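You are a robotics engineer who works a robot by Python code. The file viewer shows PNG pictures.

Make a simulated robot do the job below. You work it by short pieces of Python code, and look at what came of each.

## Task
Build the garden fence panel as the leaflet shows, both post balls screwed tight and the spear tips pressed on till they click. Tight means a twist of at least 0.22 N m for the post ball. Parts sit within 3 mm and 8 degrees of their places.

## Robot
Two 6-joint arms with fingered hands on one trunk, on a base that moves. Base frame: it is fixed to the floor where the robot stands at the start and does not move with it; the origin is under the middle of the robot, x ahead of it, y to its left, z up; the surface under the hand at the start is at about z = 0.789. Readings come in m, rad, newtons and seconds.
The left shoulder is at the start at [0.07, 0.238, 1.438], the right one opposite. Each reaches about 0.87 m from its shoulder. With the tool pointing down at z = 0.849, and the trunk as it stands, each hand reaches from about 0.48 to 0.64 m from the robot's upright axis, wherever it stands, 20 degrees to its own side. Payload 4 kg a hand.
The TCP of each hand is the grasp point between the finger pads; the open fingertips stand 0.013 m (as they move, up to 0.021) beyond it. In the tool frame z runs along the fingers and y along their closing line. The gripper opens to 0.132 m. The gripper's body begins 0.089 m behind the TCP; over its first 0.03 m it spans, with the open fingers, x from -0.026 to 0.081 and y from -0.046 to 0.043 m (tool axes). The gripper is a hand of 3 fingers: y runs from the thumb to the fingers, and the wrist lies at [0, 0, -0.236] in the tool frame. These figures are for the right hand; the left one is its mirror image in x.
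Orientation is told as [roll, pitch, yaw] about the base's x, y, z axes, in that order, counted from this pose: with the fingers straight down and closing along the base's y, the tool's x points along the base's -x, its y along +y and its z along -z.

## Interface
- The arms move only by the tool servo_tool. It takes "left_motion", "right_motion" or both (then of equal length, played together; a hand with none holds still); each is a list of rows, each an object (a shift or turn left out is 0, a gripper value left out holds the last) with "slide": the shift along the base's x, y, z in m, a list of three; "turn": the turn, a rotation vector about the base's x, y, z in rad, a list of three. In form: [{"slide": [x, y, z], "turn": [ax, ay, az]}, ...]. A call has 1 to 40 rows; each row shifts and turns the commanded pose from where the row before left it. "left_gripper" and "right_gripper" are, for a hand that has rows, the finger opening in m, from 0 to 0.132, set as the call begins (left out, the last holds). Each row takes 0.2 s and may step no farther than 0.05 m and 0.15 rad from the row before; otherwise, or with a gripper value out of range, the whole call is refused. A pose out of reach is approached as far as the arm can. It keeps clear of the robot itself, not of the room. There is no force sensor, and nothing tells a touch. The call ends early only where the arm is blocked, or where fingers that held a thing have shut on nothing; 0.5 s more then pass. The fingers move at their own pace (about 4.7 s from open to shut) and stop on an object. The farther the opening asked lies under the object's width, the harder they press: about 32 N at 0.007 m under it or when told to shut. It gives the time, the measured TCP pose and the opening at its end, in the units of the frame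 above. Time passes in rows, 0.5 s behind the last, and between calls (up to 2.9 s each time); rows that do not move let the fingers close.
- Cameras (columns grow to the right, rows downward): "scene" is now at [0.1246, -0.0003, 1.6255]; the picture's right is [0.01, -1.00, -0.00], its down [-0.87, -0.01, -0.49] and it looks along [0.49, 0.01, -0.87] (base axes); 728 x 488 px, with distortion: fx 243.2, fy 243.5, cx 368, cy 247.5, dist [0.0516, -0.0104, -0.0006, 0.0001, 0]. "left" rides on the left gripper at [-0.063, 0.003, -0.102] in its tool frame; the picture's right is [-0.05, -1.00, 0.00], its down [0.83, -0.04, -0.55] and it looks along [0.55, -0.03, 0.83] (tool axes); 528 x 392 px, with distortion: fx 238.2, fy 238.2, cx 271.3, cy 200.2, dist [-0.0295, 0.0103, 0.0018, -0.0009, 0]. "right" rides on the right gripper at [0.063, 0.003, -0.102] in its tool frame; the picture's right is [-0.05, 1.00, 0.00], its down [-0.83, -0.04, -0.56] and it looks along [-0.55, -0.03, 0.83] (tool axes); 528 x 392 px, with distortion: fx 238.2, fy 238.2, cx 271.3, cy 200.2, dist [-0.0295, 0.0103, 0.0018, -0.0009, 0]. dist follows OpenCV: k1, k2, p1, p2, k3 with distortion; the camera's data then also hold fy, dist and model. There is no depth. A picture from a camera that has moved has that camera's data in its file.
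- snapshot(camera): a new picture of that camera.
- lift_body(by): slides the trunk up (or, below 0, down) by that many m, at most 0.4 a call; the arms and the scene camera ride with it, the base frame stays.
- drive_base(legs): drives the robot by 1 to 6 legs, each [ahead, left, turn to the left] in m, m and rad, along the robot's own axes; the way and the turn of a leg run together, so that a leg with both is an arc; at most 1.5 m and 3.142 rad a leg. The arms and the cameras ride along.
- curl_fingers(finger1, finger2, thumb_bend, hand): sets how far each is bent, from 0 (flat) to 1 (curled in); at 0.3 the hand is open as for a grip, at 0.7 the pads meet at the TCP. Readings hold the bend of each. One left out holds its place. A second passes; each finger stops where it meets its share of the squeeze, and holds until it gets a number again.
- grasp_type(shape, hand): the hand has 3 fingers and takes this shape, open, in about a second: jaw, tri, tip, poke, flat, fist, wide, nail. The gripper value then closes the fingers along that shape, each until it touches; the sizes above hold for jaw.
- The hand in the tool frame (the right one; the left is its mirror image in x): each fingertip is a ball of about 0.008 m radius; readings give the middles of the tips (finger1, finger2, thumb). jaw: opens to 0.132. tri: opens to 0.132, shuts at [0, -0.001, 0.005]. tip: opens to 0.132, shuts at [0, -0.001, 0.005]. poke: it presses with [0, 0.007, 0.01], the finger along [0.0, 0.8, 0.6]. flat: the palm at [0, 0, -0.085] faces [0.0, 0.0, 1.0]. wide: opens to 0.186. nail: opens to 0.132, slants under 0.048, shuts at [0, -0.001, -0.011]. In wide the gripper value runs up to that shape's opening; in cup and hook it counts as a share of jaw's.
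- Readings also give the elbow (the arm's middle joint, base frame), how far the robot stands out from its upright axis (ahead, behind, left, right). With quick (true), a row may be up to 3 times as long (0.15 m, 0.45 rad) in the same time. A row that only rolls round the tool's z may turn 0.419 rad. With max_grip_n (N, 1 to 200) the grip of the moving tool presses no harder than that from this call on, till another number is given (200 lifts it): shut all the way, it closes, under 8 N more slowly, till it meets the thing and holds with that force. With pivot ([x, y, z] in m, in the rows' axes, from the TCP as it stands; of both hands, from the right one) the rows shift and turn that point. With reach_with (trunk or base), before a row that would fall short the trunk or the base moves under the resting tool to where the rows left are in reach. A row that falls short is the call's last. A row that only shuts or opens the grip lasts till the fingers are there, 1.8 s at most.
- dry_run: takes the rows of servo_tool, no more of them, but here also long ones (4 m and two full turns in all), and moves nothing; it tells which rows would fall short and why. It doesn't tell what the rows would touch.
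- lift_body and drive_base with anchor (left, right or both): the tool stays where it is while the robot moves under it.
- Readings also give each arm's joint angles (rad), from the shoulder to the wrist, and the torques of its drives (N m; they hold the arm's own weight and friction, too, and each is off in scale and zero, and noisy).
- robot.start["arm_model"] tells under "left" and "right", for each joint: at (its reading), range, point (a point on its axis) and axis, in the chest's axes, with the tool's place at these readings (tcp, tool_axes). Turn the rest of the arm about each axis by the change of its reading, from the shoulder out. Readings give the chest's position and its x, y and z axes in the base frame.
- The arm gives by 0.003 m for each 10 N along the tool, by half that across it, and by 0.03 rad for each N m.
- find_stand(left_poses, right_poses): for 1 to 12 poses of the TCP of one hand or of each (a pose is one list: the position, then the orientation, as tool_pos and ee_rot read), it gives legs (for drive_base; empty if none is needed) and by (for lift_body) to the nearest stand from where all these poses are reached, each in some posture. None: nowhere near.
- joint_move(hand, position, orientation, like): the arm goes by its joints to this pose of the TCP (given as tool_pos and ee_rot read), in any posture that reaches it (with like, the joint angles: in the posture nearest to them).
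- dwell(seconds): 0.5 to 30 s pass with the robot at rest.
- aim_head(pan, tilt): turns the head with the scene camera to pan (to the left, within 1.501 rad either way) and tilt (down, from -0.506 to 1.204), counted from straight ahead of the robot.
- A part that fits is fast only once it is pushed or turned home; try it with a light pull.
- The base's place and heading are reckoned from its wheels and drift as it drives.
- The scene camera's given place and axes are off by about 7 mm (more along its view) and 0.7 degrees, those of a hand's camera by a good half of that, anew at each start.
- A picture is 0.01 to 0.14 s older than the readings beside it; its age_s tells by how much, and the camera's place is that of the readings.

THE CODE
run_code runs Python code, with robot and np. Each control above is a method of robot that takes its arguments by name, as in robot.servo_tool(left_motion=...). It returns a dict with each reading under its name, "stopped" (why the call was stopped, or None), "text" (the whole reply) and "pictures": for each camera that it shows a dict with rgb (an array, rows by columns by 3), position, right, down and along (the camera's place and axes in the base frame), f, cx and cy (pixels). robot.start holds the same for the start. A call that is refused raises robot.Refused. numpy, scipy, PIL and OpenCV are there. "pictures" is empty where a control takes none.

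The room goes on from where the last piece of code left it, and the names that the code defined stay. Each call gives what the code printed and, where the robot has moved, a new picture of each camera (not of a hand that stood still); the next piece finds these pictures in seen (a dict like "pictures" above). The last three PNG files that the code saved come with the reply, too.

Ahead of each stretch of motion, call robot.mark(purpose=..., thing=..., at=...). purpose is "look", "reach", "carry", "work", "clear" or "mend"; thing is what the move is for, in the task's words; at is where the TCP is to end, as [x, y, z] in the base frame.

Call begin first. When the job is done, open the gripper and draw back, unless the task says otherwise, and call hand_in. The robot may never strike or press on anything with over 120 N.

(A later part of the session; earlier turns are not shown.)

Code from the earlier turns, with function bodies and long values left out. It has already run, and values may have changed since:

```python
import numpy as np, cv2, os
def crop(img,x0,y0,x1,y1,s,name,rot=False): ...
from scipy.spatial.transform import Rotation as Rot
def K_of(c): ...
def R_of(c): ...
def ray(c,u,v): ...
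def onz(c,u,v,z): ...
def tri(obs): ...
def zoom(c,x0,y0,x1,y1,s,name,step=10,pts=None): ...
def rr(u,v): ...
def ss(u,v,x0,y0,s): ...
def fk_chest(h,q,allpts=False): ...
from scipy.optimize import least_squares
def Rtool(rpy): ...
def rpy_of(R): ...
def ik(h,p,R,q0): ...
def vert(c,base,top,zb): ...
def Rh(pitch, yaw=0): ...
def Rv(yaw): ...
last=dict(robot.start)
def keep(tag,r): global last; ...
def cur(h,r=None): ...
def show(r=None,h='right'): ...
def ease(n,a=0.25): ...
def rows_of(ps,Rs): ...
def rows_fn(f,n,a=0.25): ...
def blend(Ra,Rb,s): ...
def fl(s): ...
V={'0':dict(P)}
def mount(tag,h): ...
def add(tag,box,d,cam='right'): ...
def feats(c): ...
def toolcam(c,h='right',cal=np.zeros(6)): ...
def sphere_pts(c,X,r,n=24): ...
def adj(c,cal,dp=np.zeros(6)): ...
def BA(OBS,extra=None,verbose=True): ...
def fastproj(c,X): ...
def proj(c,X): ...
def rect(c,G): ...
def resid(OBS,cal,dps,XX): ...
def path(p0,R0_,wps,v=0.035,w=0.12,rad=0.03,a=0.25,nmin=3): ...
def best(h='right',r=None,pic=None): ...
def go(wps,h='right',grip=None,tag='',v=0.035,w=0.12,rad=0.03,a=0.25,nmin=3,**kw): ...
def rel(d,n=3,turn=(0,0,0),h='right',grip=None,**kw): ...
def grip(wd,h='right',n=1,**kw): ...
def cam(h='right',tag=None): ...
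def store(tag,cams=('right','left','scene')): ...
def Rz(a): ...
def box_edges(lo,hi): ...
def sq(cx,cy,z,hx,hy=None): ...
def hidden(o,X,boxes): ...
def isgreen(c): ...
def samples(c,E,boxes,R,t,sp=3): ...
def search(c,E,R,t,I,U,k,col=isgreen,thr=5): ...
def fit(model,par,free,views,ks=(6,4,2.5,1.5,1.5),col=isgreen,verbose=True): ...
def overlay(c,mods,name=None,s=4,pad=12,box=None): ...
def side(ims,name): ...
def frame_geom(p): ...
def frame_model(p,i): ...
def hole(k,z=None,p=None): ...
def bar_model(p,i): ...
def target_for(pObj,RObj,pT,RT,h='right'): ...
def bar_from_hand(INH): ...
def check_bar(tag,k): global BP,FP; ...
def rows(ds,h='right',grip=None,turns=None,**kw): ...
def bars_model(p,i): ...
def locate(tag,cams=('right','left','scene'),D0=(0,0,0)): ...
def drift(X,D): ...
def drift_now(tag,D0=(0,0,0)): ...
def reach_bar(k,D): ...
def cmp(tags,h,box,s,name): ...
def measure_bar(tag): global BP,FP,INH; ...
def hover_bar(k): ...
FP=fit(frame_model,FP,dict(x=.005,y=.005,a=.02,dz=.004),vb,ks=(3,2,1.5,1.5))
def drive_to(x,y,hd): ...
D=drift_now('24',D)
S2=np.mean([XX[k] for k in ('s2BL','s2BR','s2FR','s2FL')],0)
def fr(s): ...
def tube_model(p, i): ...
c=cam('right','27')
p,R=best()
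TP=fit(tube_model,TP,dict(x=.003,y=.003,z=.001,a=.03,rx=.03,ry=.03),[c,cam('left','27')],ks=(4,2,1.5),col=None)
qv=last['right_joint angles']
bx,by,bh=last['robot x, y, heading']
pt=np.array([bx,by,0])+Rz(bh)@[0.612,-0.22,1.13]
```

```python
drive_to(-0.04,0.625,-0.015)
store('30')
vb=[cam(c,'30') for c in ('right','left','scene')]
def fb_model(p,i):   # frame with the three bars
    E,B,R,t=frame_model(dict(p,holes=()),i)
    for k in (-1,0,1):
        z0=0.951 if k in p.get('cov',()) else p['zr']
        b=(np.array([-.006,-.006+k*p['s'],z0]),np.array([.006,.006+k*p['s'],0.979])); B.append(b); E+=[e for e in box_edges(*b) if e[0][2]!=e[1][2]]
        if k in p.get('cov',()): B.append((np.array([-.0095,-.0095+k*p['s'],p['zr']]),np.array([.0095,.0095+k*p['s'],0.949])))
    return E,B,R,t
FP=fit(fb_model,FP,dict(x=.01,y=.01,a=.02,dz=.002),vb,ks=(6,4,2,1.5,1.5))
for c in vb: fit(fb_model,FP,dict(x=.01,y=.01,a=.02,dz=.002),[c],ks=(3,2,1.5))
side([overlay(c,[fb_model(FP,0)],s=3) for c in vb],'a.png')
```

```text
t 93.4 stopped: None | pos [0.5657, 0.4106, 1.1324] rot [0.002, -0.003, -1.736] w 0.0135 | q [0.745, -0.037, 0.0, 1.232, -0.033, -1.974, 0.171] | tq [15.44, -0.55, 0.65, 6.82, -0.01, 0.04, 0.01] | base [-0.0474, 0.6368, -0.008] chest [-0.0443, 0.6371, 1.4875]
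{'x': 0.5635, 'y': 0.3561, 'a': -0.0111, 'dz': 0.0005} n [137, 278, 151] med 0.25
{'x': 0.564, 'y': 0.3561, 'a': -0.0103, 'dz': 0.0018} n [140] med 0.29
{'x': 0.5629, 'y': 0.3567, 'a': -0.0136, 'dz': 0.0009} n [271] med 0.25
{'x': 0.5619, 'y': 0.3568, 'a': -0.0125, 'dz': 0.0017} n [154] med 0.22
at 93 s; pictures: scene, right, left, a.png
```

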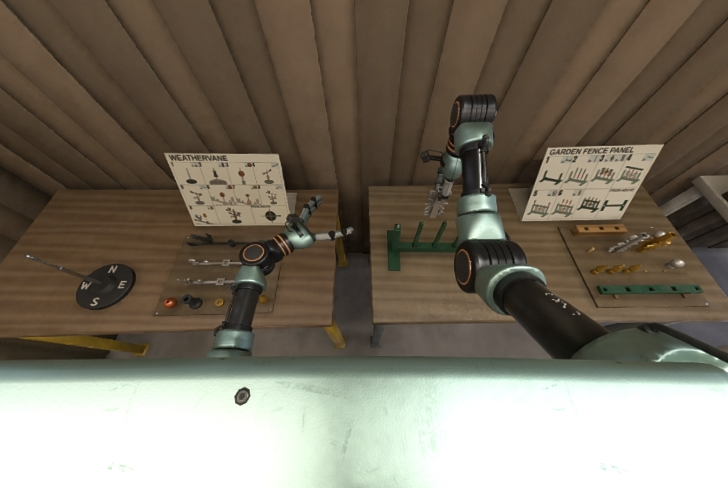

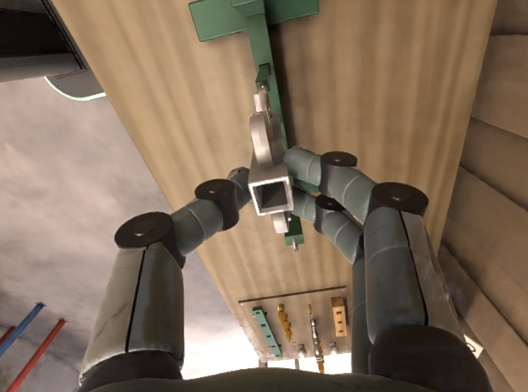

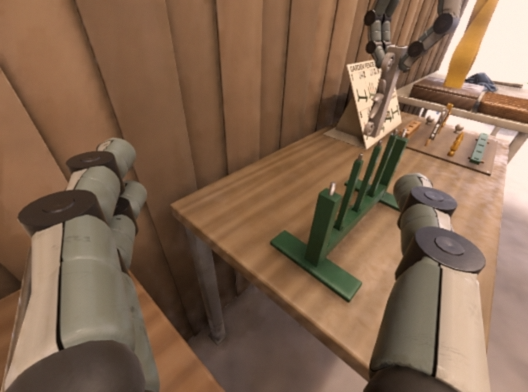

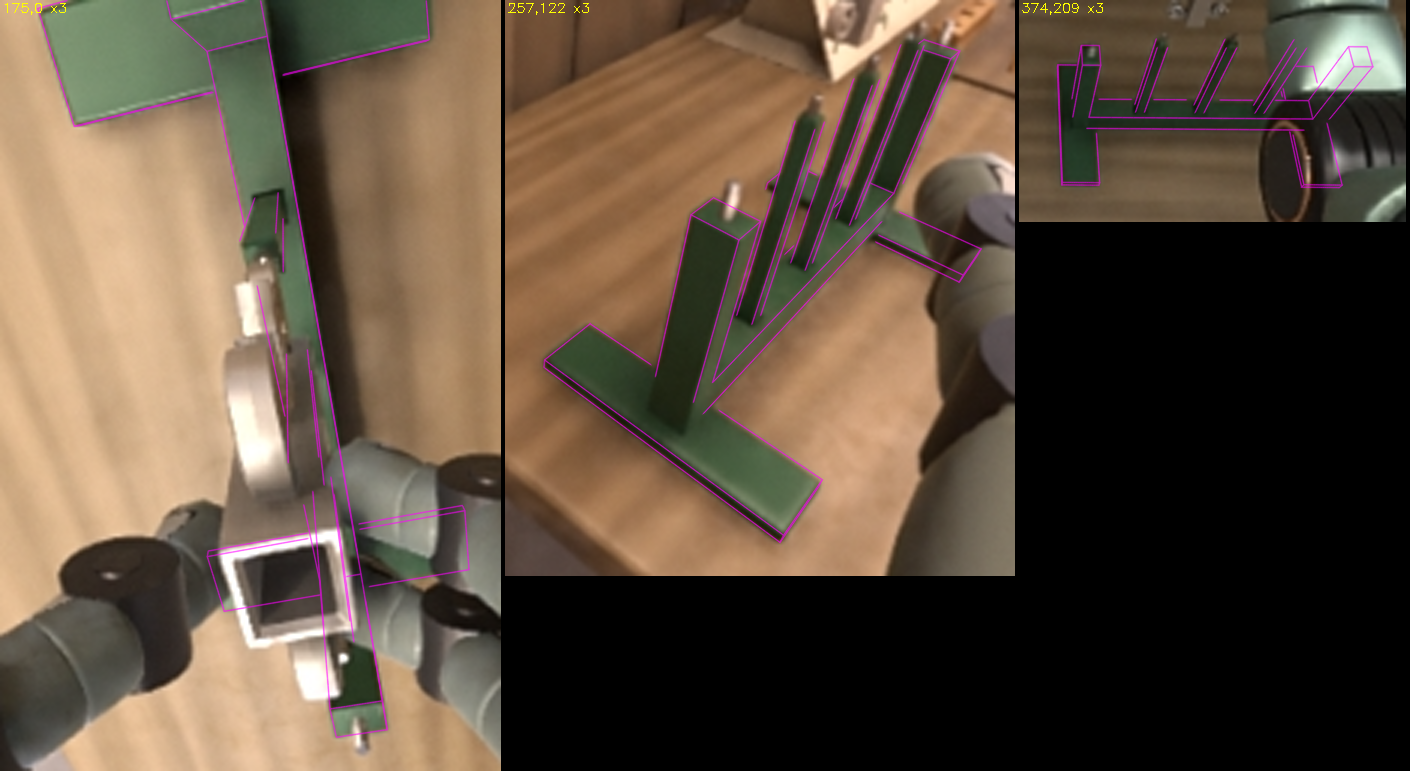

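```python
def tube_pnp(c,top,bot,kind,ztop=0.012,botc=(1,1)):
    p,R=best(); pc=c['position']; hw=0.0094
    M=[(-hw,hw,0),(hw,hw,0),(hw,-hw,0),(-hw,-hw,0)]; U=list(top)
    for sx,b in bot: M.append((sx*hw,hw,-0.122)); U.append(b)
    M=np.array(M);U=np.array(U,float)
    def f(x): return np.r_[((proj(c,M@Rot.from_euler('zxy',x[3:]).as_matrix().T+x[:3])-U)/0.3).ravel(),(x[2]-p[2]-ztop)/0.0007]
    s=least_squares(f,np.r_[p+[0,0,ztop],0,0,0],x_scale=0.001); print('pnp',s.x,'res',abs(s.fun).max()*0.3)
    return dict(kind=kind,hw=hw,L=0.122,**dict(zip(('x','y','z','a','rx','ry'),s.x)))
TOP=[ss(*q,215,80,5) for q in [(175,518),(380,479),(407,643),(220,679)]]; BOT=[(1,(275.4,113.2))]
TP=tube_pnp(vb[0],TOP,BOT,'s')
def tube_bottom(TP): _,_,R,t=tube_model(TP,0); return t+R@[0,0,-TP['L']],R
print(tube_bottom(TP)[0],hole(1,0.9955))
side([overlay(vb[0],[tube_model(TP,0)],s=6,box=(240,60,305,225)),overlay(vb[1],[tube_model(TP,0)],s=7),overlay(vb[2],[tube_model(TP,0),fb_model(FP,0)],s=12,box=(410,170,460,240))],'a.png')
```

```text
pnp [ 0.5683  0.4103  1.1429 -0.0177 -0.0245  0.0375] res 0.49253130448178695
[0.5638 0.4073 1.021 ] [0.5644 0.4356 0.9955]
at 93 s; pictures: a.png
```

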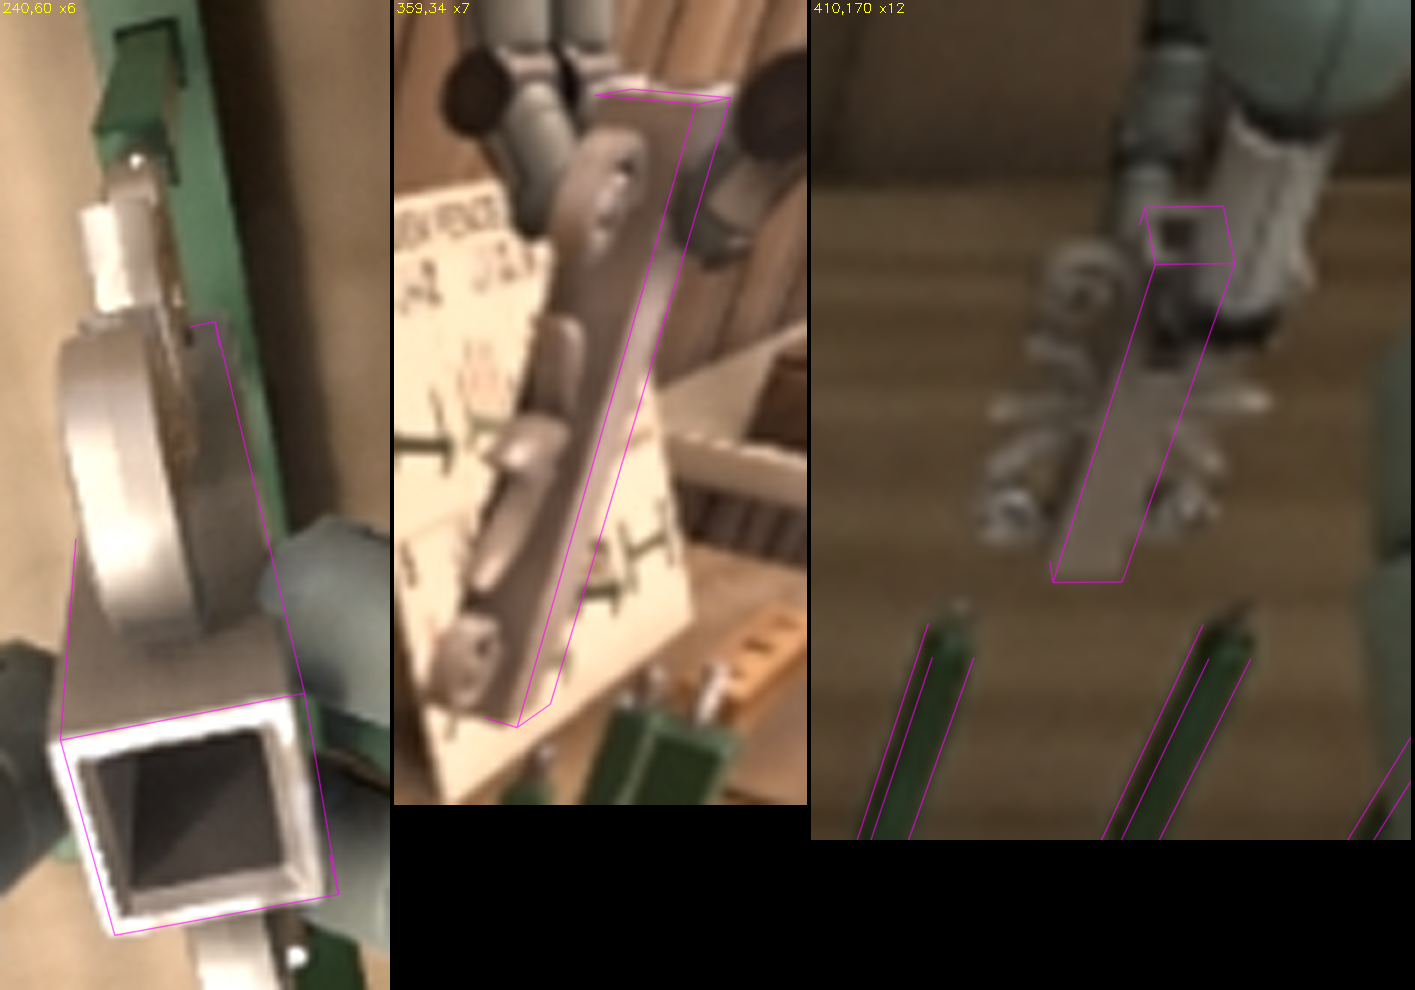

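```python
TOP=[(u-1.0,v) for u,v in TOP]; TP=tube_pnp(vb[0],TOP,BOT,'s')
print(proj(vb[0],hole(1,0.9955)),onz(vb[0],262.3,86.2,0.9955))
def hover_tube(k,dz=0.005):
    tb,Rb=tube_bottom(TP)
    pt,Rt=target_for(tb,Rb,hole(k,0.9955+dz),Rz(FP['a']))
    go([(pt+[0,0,0.010],Rt),(pt,Rt)],v=0.012,w=0.06)
hover_tube(1); store('31')
def check_tube(tag,k,kind):
    global TP,FP
    vb=[cam(c,tag) for c in ('right','left','scene')]
    TP=tube_pnp(vb[0],TOP,BOT,kind)
    FP=fit(fb_model,FP,dict(x=.004,y=.004,a=.02,dz=.002),vb,ks=(2,1.5,1.5))
    Fr=fit(fb_model,FP,dict(x=.004,y=.004,a=.01,dz=.001),vb[:1],ks=(2,1.5,1.5))
    print('stud-bottom',hole(k,0.9955)-tube_bottom(TP)[0],'right only',hole(k,0.9955,Fr)-tube_bottom(TP)[0])
    ims=[overlay(vb[0],[tube_model(TP,0)],s=4,box=(235,70,310,225))]
    for c,s,r in ((vb[1],8,25),(vb[2],14,16)):
        u,v=proj(c,hole(k,1.0))[0].astype(int); ims.append(overlay(c,[tube_model(TP,0),fb_model(FP,0)],s=s,box=(u-r,v-int(r*1.6),u+r,v+r)))
    side(ims,'a.png')
check_tube('31',1,'s')
```

```text
pnp [ 0.5679  0.4104  1.1429 -0.0181 -0.0252  0.0339] res 0.547025556809956
[[261.3365  87.8338]] [0.5656 0.4368 0.9955]
t 94.6 stopped: None | pos [0.5619, 0.4355, 1.1103] rot [0.031, 0.028, -1.732] w 0.0135 | q [0.686, -0.082, 0.0, 1.264, -0.045, -1.913, 0.188] | tq [15.68, -0.53, 0.62, 6.8, 0.19, 0.04, -0.02] | base [-0.0473, 0.6367, -0.008] chest [-0.0426, 0.6369, 1.4874]
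pnp [ 0.5627  0.4358  1.1214 -0.0108  0.0024 -0.0002] res 0.5188553689588389
{'x': 0.5624, 'y': 0.3565, 'a': -0.0122, 'dz': -0.0001} n [184, 276, 133] med 0.25
{'x': 0.5626, 'y': 0.3564, 'a': -0.0122, 'dz': 0.0008} n [186] med 0.27
stud-bottom [ 0.0006 -0.0001 -0.0039] right only [ 0.0008 -0.0002 -0.0039]
at 95 s; pictures: scene, right, a.png
```

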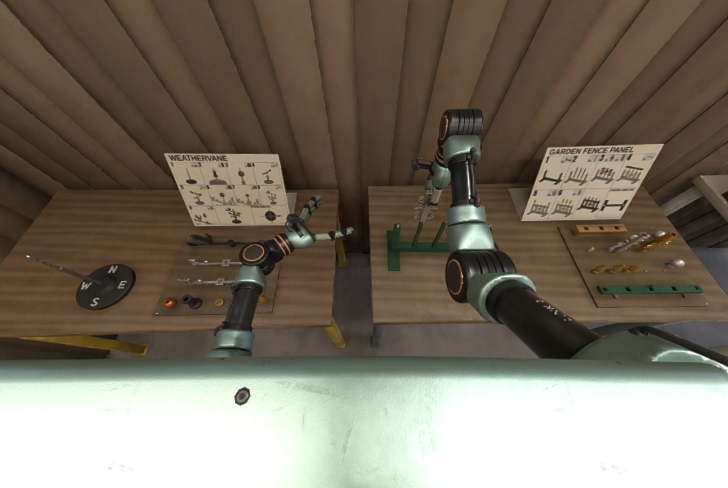

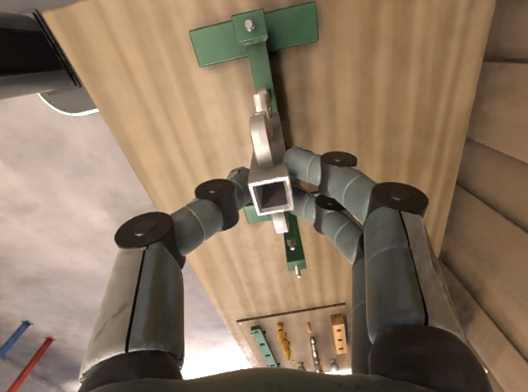

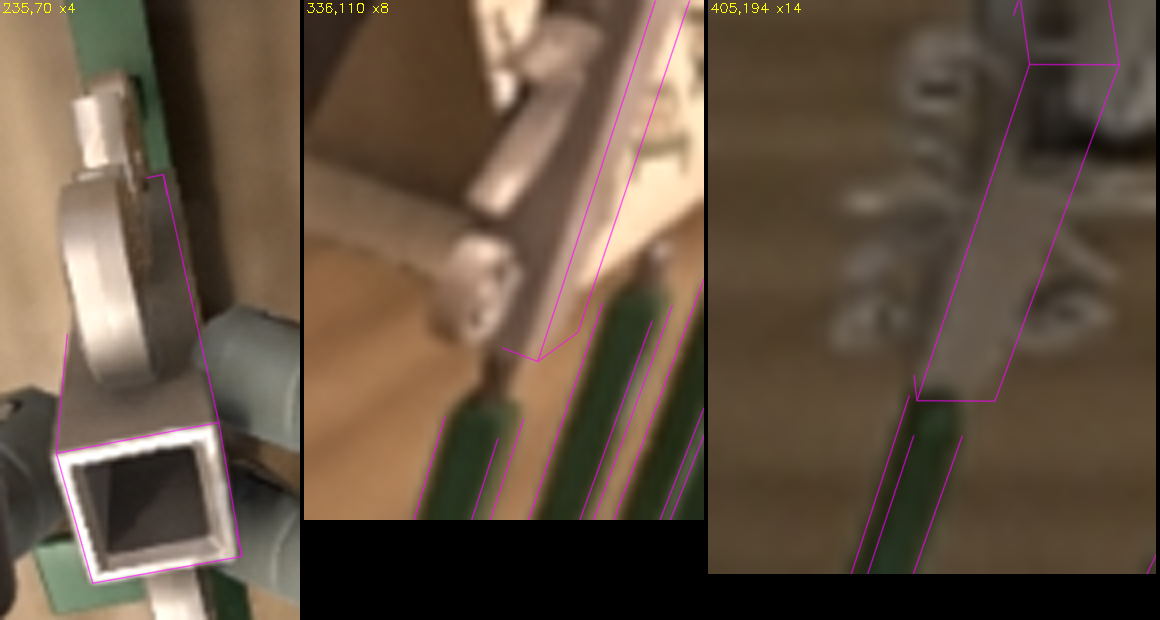

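```python
rows([[0.0003,-0.0003,-0.002]]+[[0,0,-0.004]]*3+[[0,0,-0.003]]*5)
store('32'); cmp(('31','32'),'right',(215,80,325,230),3,'b.png'); cmp(('31','32'),'left',(325,100,395,200),5,'a.png')
```

```text
t 96.7 stopped: None | pos [0.5629, 0.4337, 1.0826] rot [0.031, 0.028, -1.732] w 0.0135 | q [0.661, -0.077, 0.0, 1.215, -0.04, -1.838, 0.187] | tq [14.84, -1.31, 0.58, 6.6, 0.11, 0.16, 0.02] | base [-0.0474, 0.6367, -0.008] chest [-0.0427, 0.637, 1.4874]
at 97 s; pictures: scene, right, b.png, a.png
```

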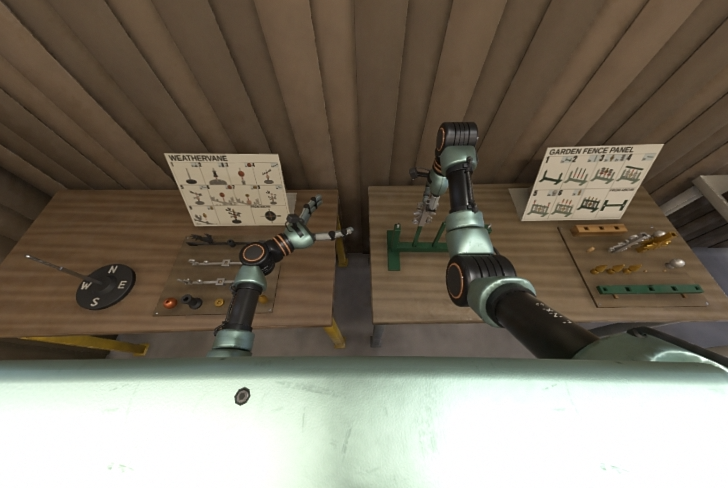

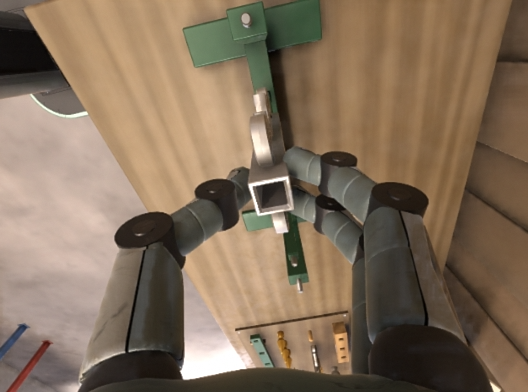

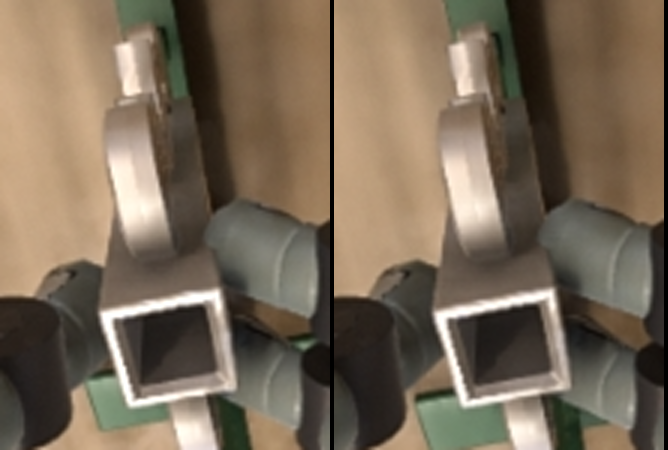

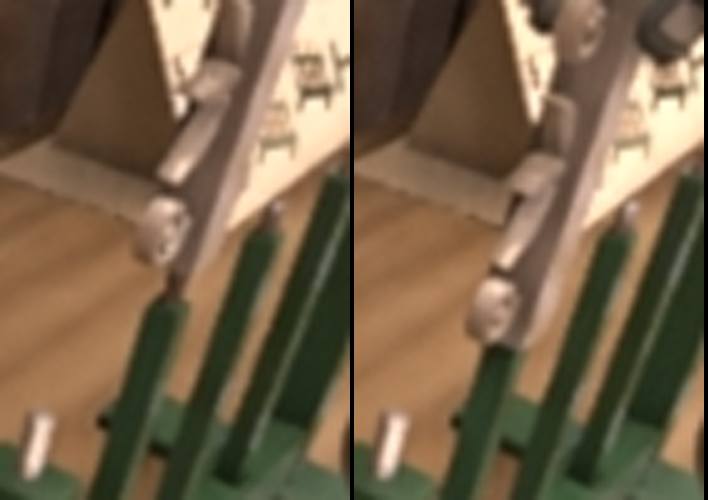

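```python
rel([0,0,-0.139],n=14)
store('33'); cmp(('32','33'),'right',(215,80,325,330),3,'b.png'); cmp(('33',),'left',(300,120,420,270),5,'a.png')
```

```text
t 99.8 stopped: None | pos [0.5633, 0.433, 0.943] rot [0.031, 0.028, -1.732] w 0.0135 | q [0.677, -0.061, 0.0, 0.742, -0.026, -1.382, 0.194] | tq [15.62, -0.75, 0.75, 6.5, 0.09, 0.18, 0.02] | base [-0.0474, 0.6367, -0.008] chest [-0.0429, 0.637, 1.4874]
at 100 s; pictures: scene, right, b.png, a.png
```

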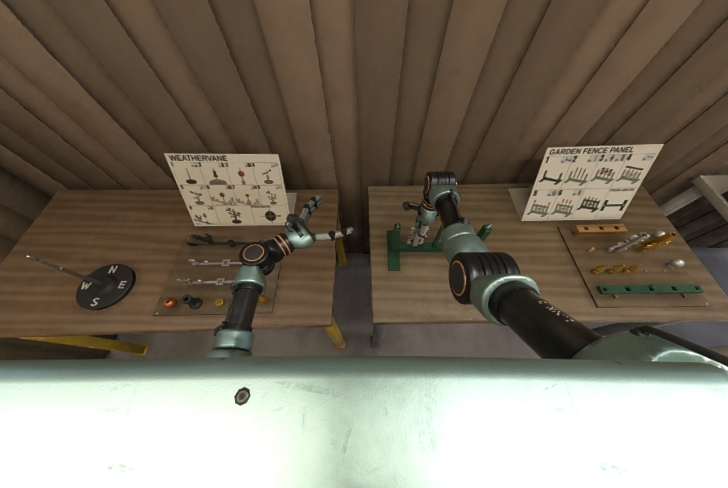

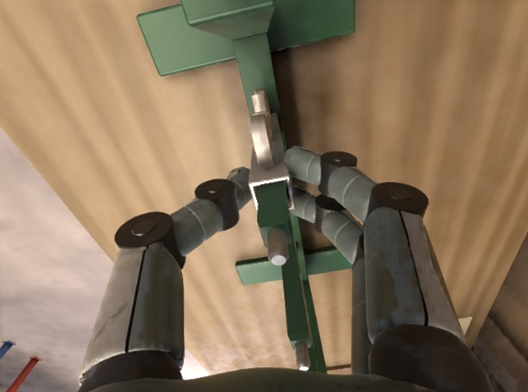

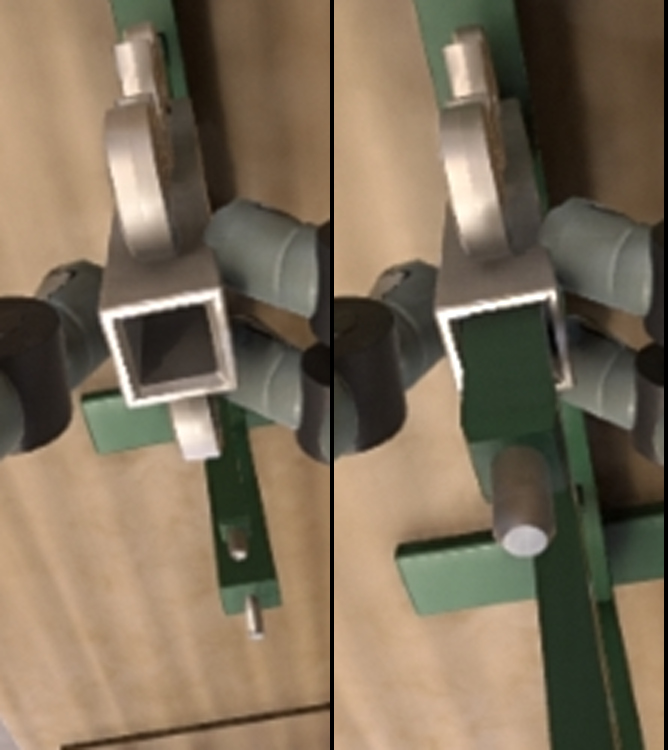

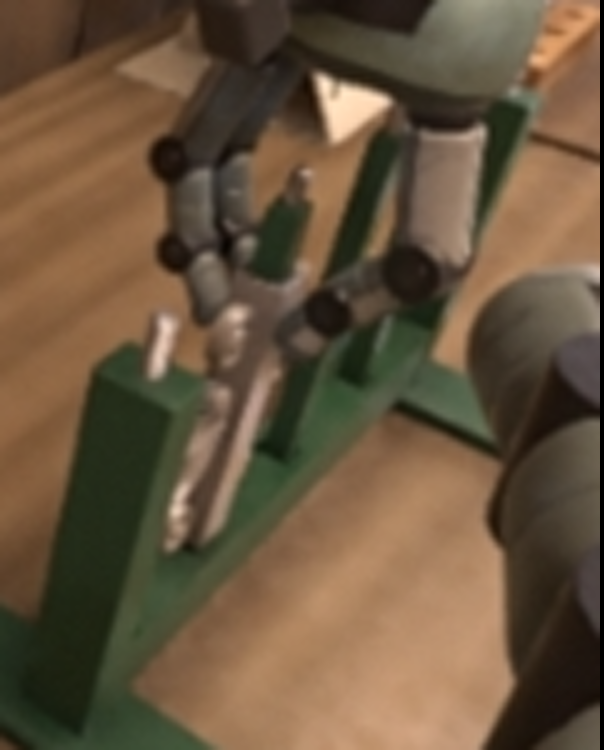

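```python
rows([[0,0,-0.003],[0,0,-0.002],[0,0,-0.0015]])
store('34')
def relpos(x,y,z):
    bx,by,bh=last['robot x, y, heading']; return np.array([bx,by,0])+Rz(bh)@[x,y,z]
def release_up(thing,pend,Rend,open_=0.04,wait=4,zup=1.03,v=0.03):
    p,R=best(); robot.mark(purpose='clear',thing=thing,at=list(map(float,pend)))
    rw=[{'slide':[0,0,0]}]*wait+path(p,R,[(np.r_[p[:2],zup],R),(pend,Rend)],v=v,rad=0.015)
    d=robot.dry_run(right_motion=rw); assert 'every row' in d['text'],d['text']
    show(keep('rel',robot.servo_tool(right_motion=rw,right_gripper=open_)))
release_up('first scroll ornament',relpos(0.58,-0.28,1.035),Rv(-1.55))
store('35'); cmp(('33','34','35'),'left',(300,140,390,270),4,'a.png')
```

```text
t 101.1 stopped: None | pos [0.5634, 0.4347, 0.9374] rot [0.031, 0.028, -1.732] w 0.0129 | q [0.682, -0.061, 0.0, 0.717, -0.028, -1.361, 0.195] | tq [14.04, -1.3, 0.73, 6.44, 0.03, -0.01, 0.04] | base [-0.0474, 0.6367, -0.008] chest [-0.0429, 0.637, 1.4874]
t 104.9 stopped: None | pos [0.5298, 0.3524, 1.0325] rot [0.002, 0.002, -1.552] w 0.0396 | q [0.548, 0.093, 0.0, 1.243, 0.08, -1.787, -0.058] | tq [13.82, 1.03, 0.71, 6.19, 0.02, 0.04, 0.03] | base [-0.0474, 0.6367, -0.008] chest [-0.0431, 0.6368, 1.4874]
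at 105 s; pictures: scene, right, a.png
```

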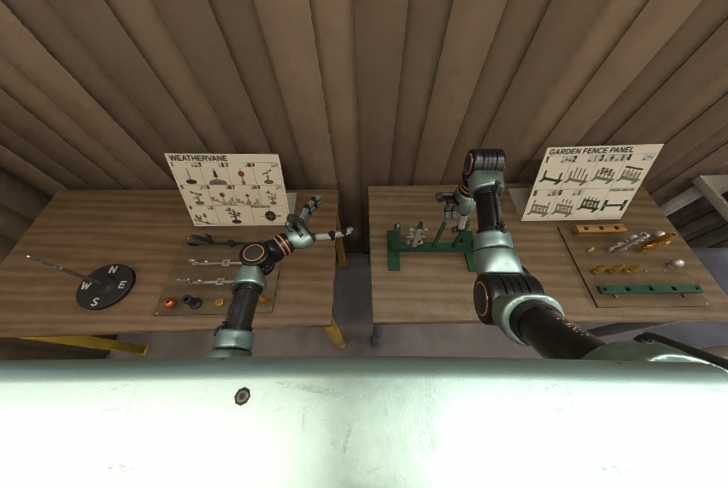

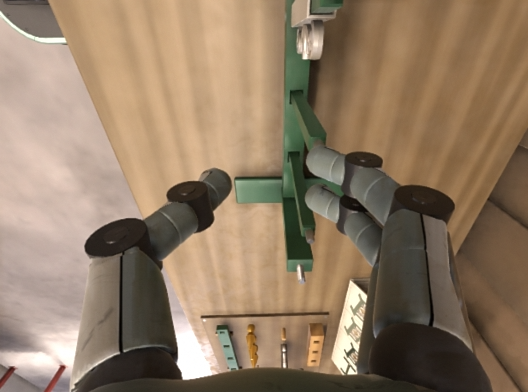

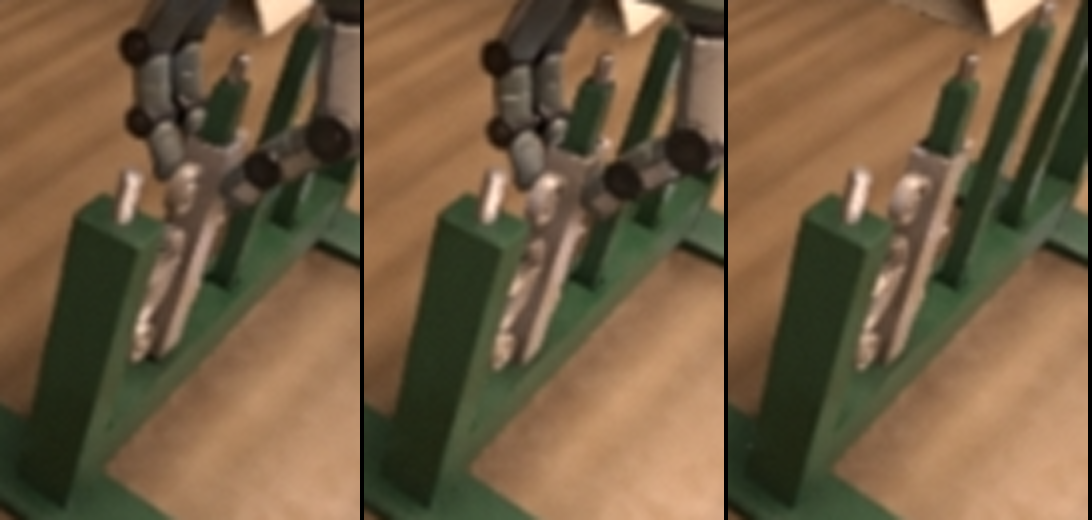

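```python
FP['cov']=(1,)
robot.mark(purpose='reach',thing='second scroll ornament',at=[0.562,-0.372,0.90])
drive_to(-0.017,-0.08,-0.02)
store('36'); D=drift_now('36',D)
t=drift(S2,D)+[0.0008,-0.003,0]; print(t)
TP=dict(kind='s',hw=0.0094,L=0.122,x=t[0],y=t[1],z=0.912,a=0.04+D[2],rx=0,ry=0)
vb=[cam(c,'36') for c in ('right','left')]
side([overlay(c,[tube_model(TP,0)],s=6,pad=15) for c in vb],'a.png')
```

```text
t 109.0 stopped: None | pos [0.5661, -0.3892, 1.0332] rot [0.003, -0.002, -1.562] w 0.0396 | q [0.548, 0.091, 0.0, 1.244, 0.079, -1.789, -0.058] | tq [13.5, 2.13, 0.71, 6.31, 0.0, 0.04, -0.02] | base [-0.01, -0.0992, -0.022] chest [-0.0045, -0.0987, 1.4888]
drift [-0.013  -0.0187 -0.0344] [56] 0.07512706159806726
drift [-0.0121 -0.0185 -0.0304] [54] 0.06840927052557788
[ 0.5605 -0.3787  0.9132]
at 109 s; pictures: scene, right, left, a.png
```

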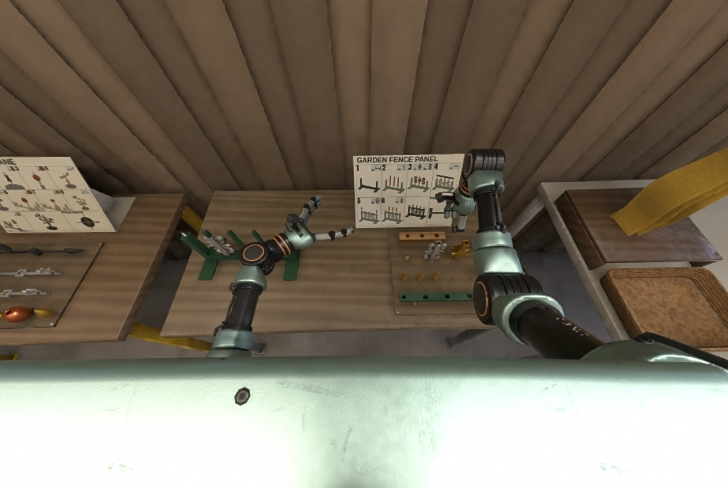

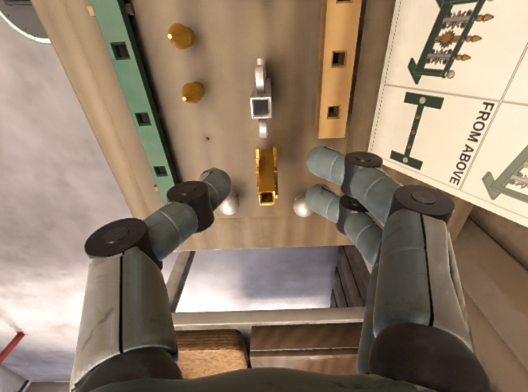

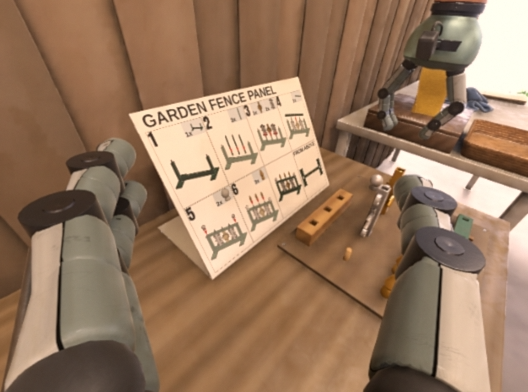

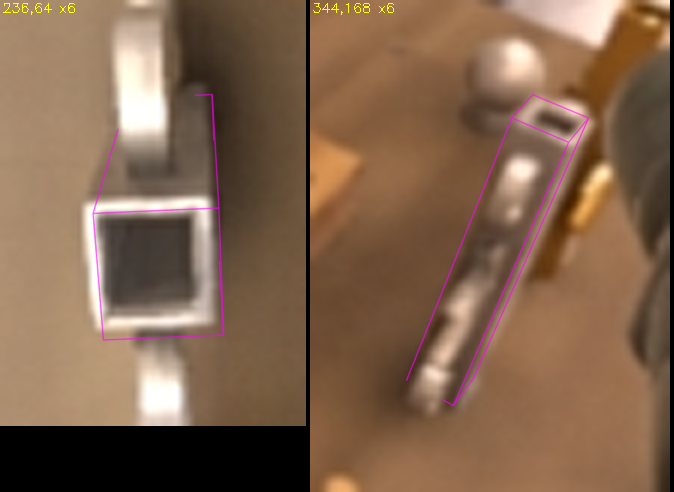

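```python
pg=np.array([0.5595-0.0013,-0.3775,0.900]); Rg=Rv(-np.pi/2+0.04+D[2])
go([(pg+[0,0,0.05],Rg),(pg,Rg)],v=0.022)
store('37'); c=cam('right','37'); p,R=best(); print(p)
TP.update(x=0.5595,y=-0.3775)
TP=fit(tube_model,TP,dict(x=.004,y=.004,z=.001,a=.03),[c],ks=(3,2,1.5),col=None)
print(R.T@(tube_model(TP,0)[3]-p))
side([cv2.resize(V['26']['right']['rgb'][85:235,205:335],None,fx=4,fy=4,interpolation=cv2.INTER_CUBIC),overlay(c,[tube_model(TP,0)],s=4,box=(205,85,335,235))],'a.png')
```

```text
t 111.0 stopped: None | pos [0.5587, -0.377, 0.9009] rot [0.001, -0.002, -1.562] w 0.0396 | q [0.565, 0.051, 0.0, 0.794, 0.044, -1.356, -0.063] | tq [12.83, 0.86, 0.63, 6.38, 0.1, 0.06, -0.01] | base [-0.01, -0.0994, -0.022] chest [-0.0033, -0.1005, 1.4873]
[ 0.5589 -0.3772  0.9002]
{'x': 0.5593, 'y': -0.3775, 'z': 0.9114, 'a': 0.0064} n [69] med 0.23
[-0.0003  0.0004 -0.0112]
at 111 s; pictures: scene, right, a.png
```

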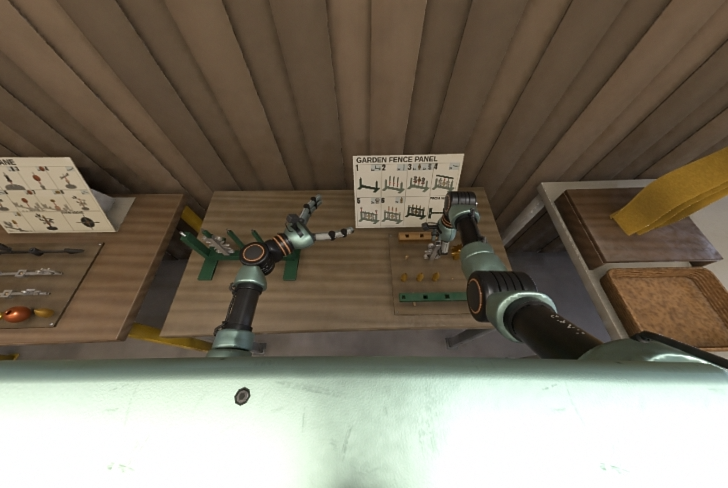

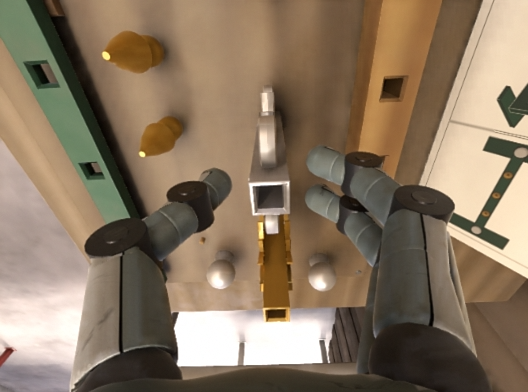

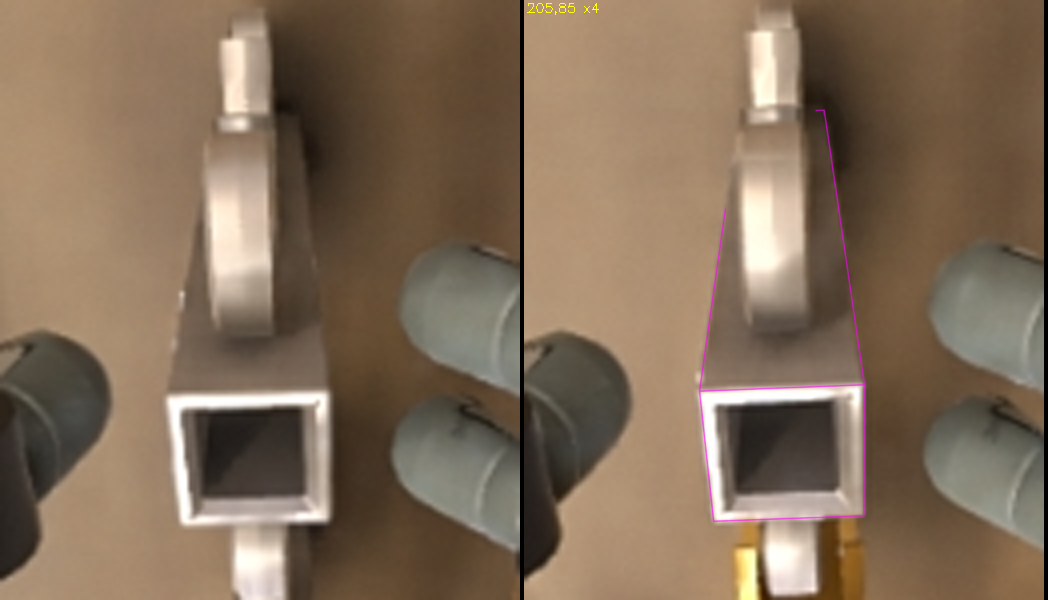

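```python
grip(0.0,max_grip_n=12); store('38')
assert 0.011<last['right_width']<0.02
robot.mark(purpose='carry',thing='second scroll ornament',at=[0.565,0.27,0.937])
p,R=best()
go([(p+[0,0,0.05],R),(relpos(0.612,-0.25,1.13),R)],v=0.028,rad=0.015,a=0.3)
store('39'); cmp(('38','39'),'right',(215,80,325,230),5,'a.png')
```

```text
t 113.1 stopped: None | pos [0.5586, -0.377, 0.9008] rot [0.003, -0.001, -1.562] w 0.0133 | q [0.564, 0.052, 0.0, 0.798, 0.044, -1.356, -0.063] | tq [13.64, 1.25, 0.65, 6.44, 0.07, 0.01, -0.02] | base [-0.01, -0.0994, -0.022] chest [-0.0033, -0.1006, 1.4873]
[[0.0116, 0.0158, 0.0048], [-0.0116, 0.0152, 0.005], [0.0, -0.014, 0.0041]]
t 115.7 stopped: None | pos [0.5959, -0.3643, 1.1302] rot [0.003, -0.002, -1.562] w 0.0129 | q [0.721, 0.035, 0.0, 1.272, 0.028, -1.988, -0.038] | tq [15.59, 0.32, 0.78, 6.46, 0.07, -0.01, 0.02] | base [-0.01, -0.0994, -0.022] chest [-0.0028, -0.1005, 1.4873]
at 116 s; pictures: scene, right, a.png
```

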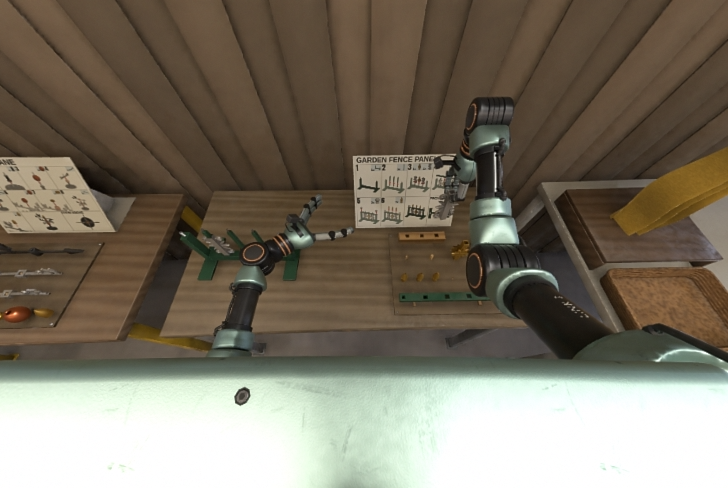

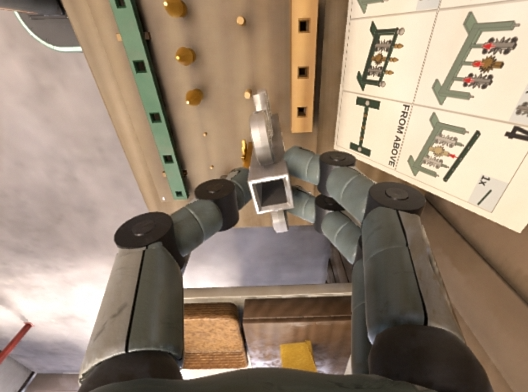

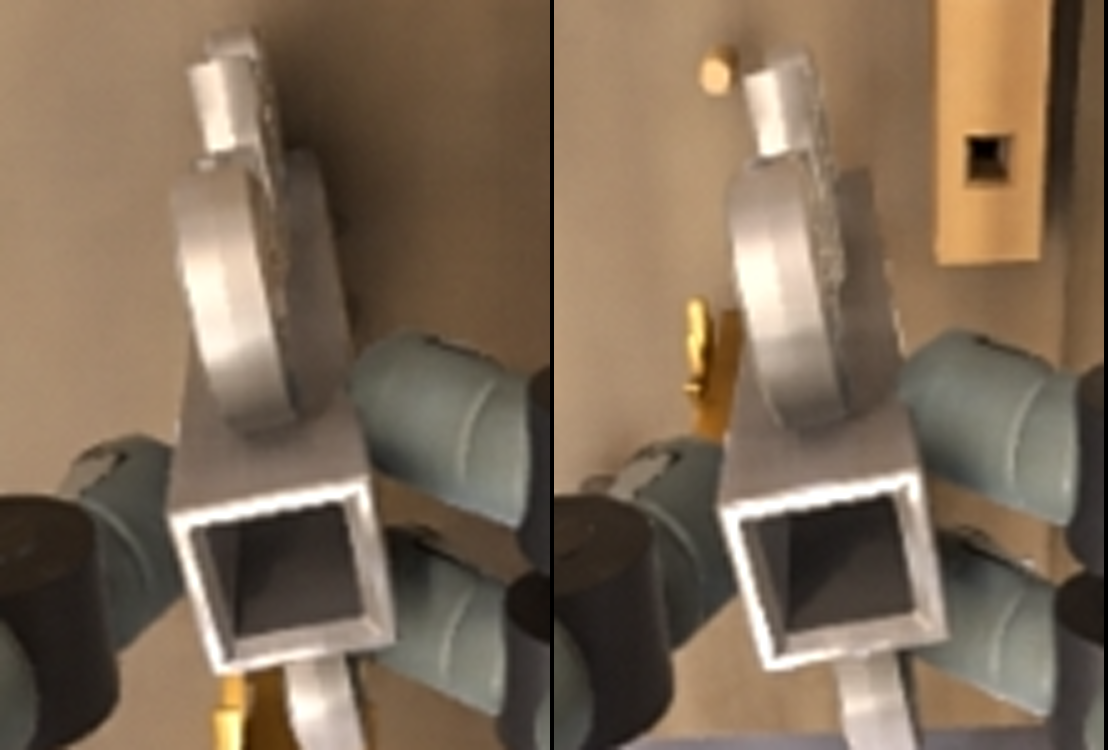

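```python
drive_to(-0.04,0.50,-0.03)
store('40')
vb=[cam(c,'40') for c in ('right','left','scene')]
def frame_guess():
    t=drift([0.563,0.3614,0],D); FP.update(x=t[0],y=t[1]+0.004,a=0.0114+D[2],dz=0)
frame_guess()
FP=fit(fb_model,FP,dict(x=.01,y=.01,a=.02,dz=.002),vb,ks=(6,4,2,1.5,1.5))
cmp(('40',),'right',(215,80,325,230),5,'b.png')
TOP=[ss(q[0]-554,q[1],215,80,5) for q in [(718,506),(920,469),(949,636),(766,672)]]; BOT=[(1,ss(869-554,167,215,80,5))]
TP=tube_pnp(vb[0],TOP,BOT,'s',0.011)
print(tube_bottom(TP)[0],hole(-1,0.9955))
def view_tube(vb):
    u,v=proj(vb[2],tube_bottom(TP)[0])[0].astype(int)
    side([overlay(vb[0],[tube_model(TP,0)],s=4,box=(240,60,305,225)),overlay(vb[1],[tube_model(TP,0),fb_model(FP,0)],s=3),overlay(vb[2],[tube_model(TP,0),fb_model(FP,0)],s=9,box=(u-25,v-40,u+25,v+30))],'a.png')
view_tube(vb)
```

```text
t 119.0 stopped: None | pos [0.5617, 0.2504, 1.1325] rot [0.001, -0.003, -1.569] w 0.0127 | q [0.721, 0.037, 0.0, 1.269, 0.028, -1.986, -0.038] | tq [15.39, 1.66, 0.7, 6.31, 0.08, 0.13, -0.01] | base [-0.0371, 0.5179, -0.025] chest [-0.0368, 0.5193, 1.4875]
{'x': 0.5711, 'y': 0.3493, 'a': -0.0203, 'dz': 0.0011} n [84, 263, 198] med 0.24
pnp [ 0.563   0.2503  1.1431  0.1597 -0.0363  0.007 ] res 0.4153927352377025
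[0.5621 0.2458 1.0212] [0.5695 0.2698 0.9955]
at 119 s; pictures: scene, right, left, b.png, a.png
```

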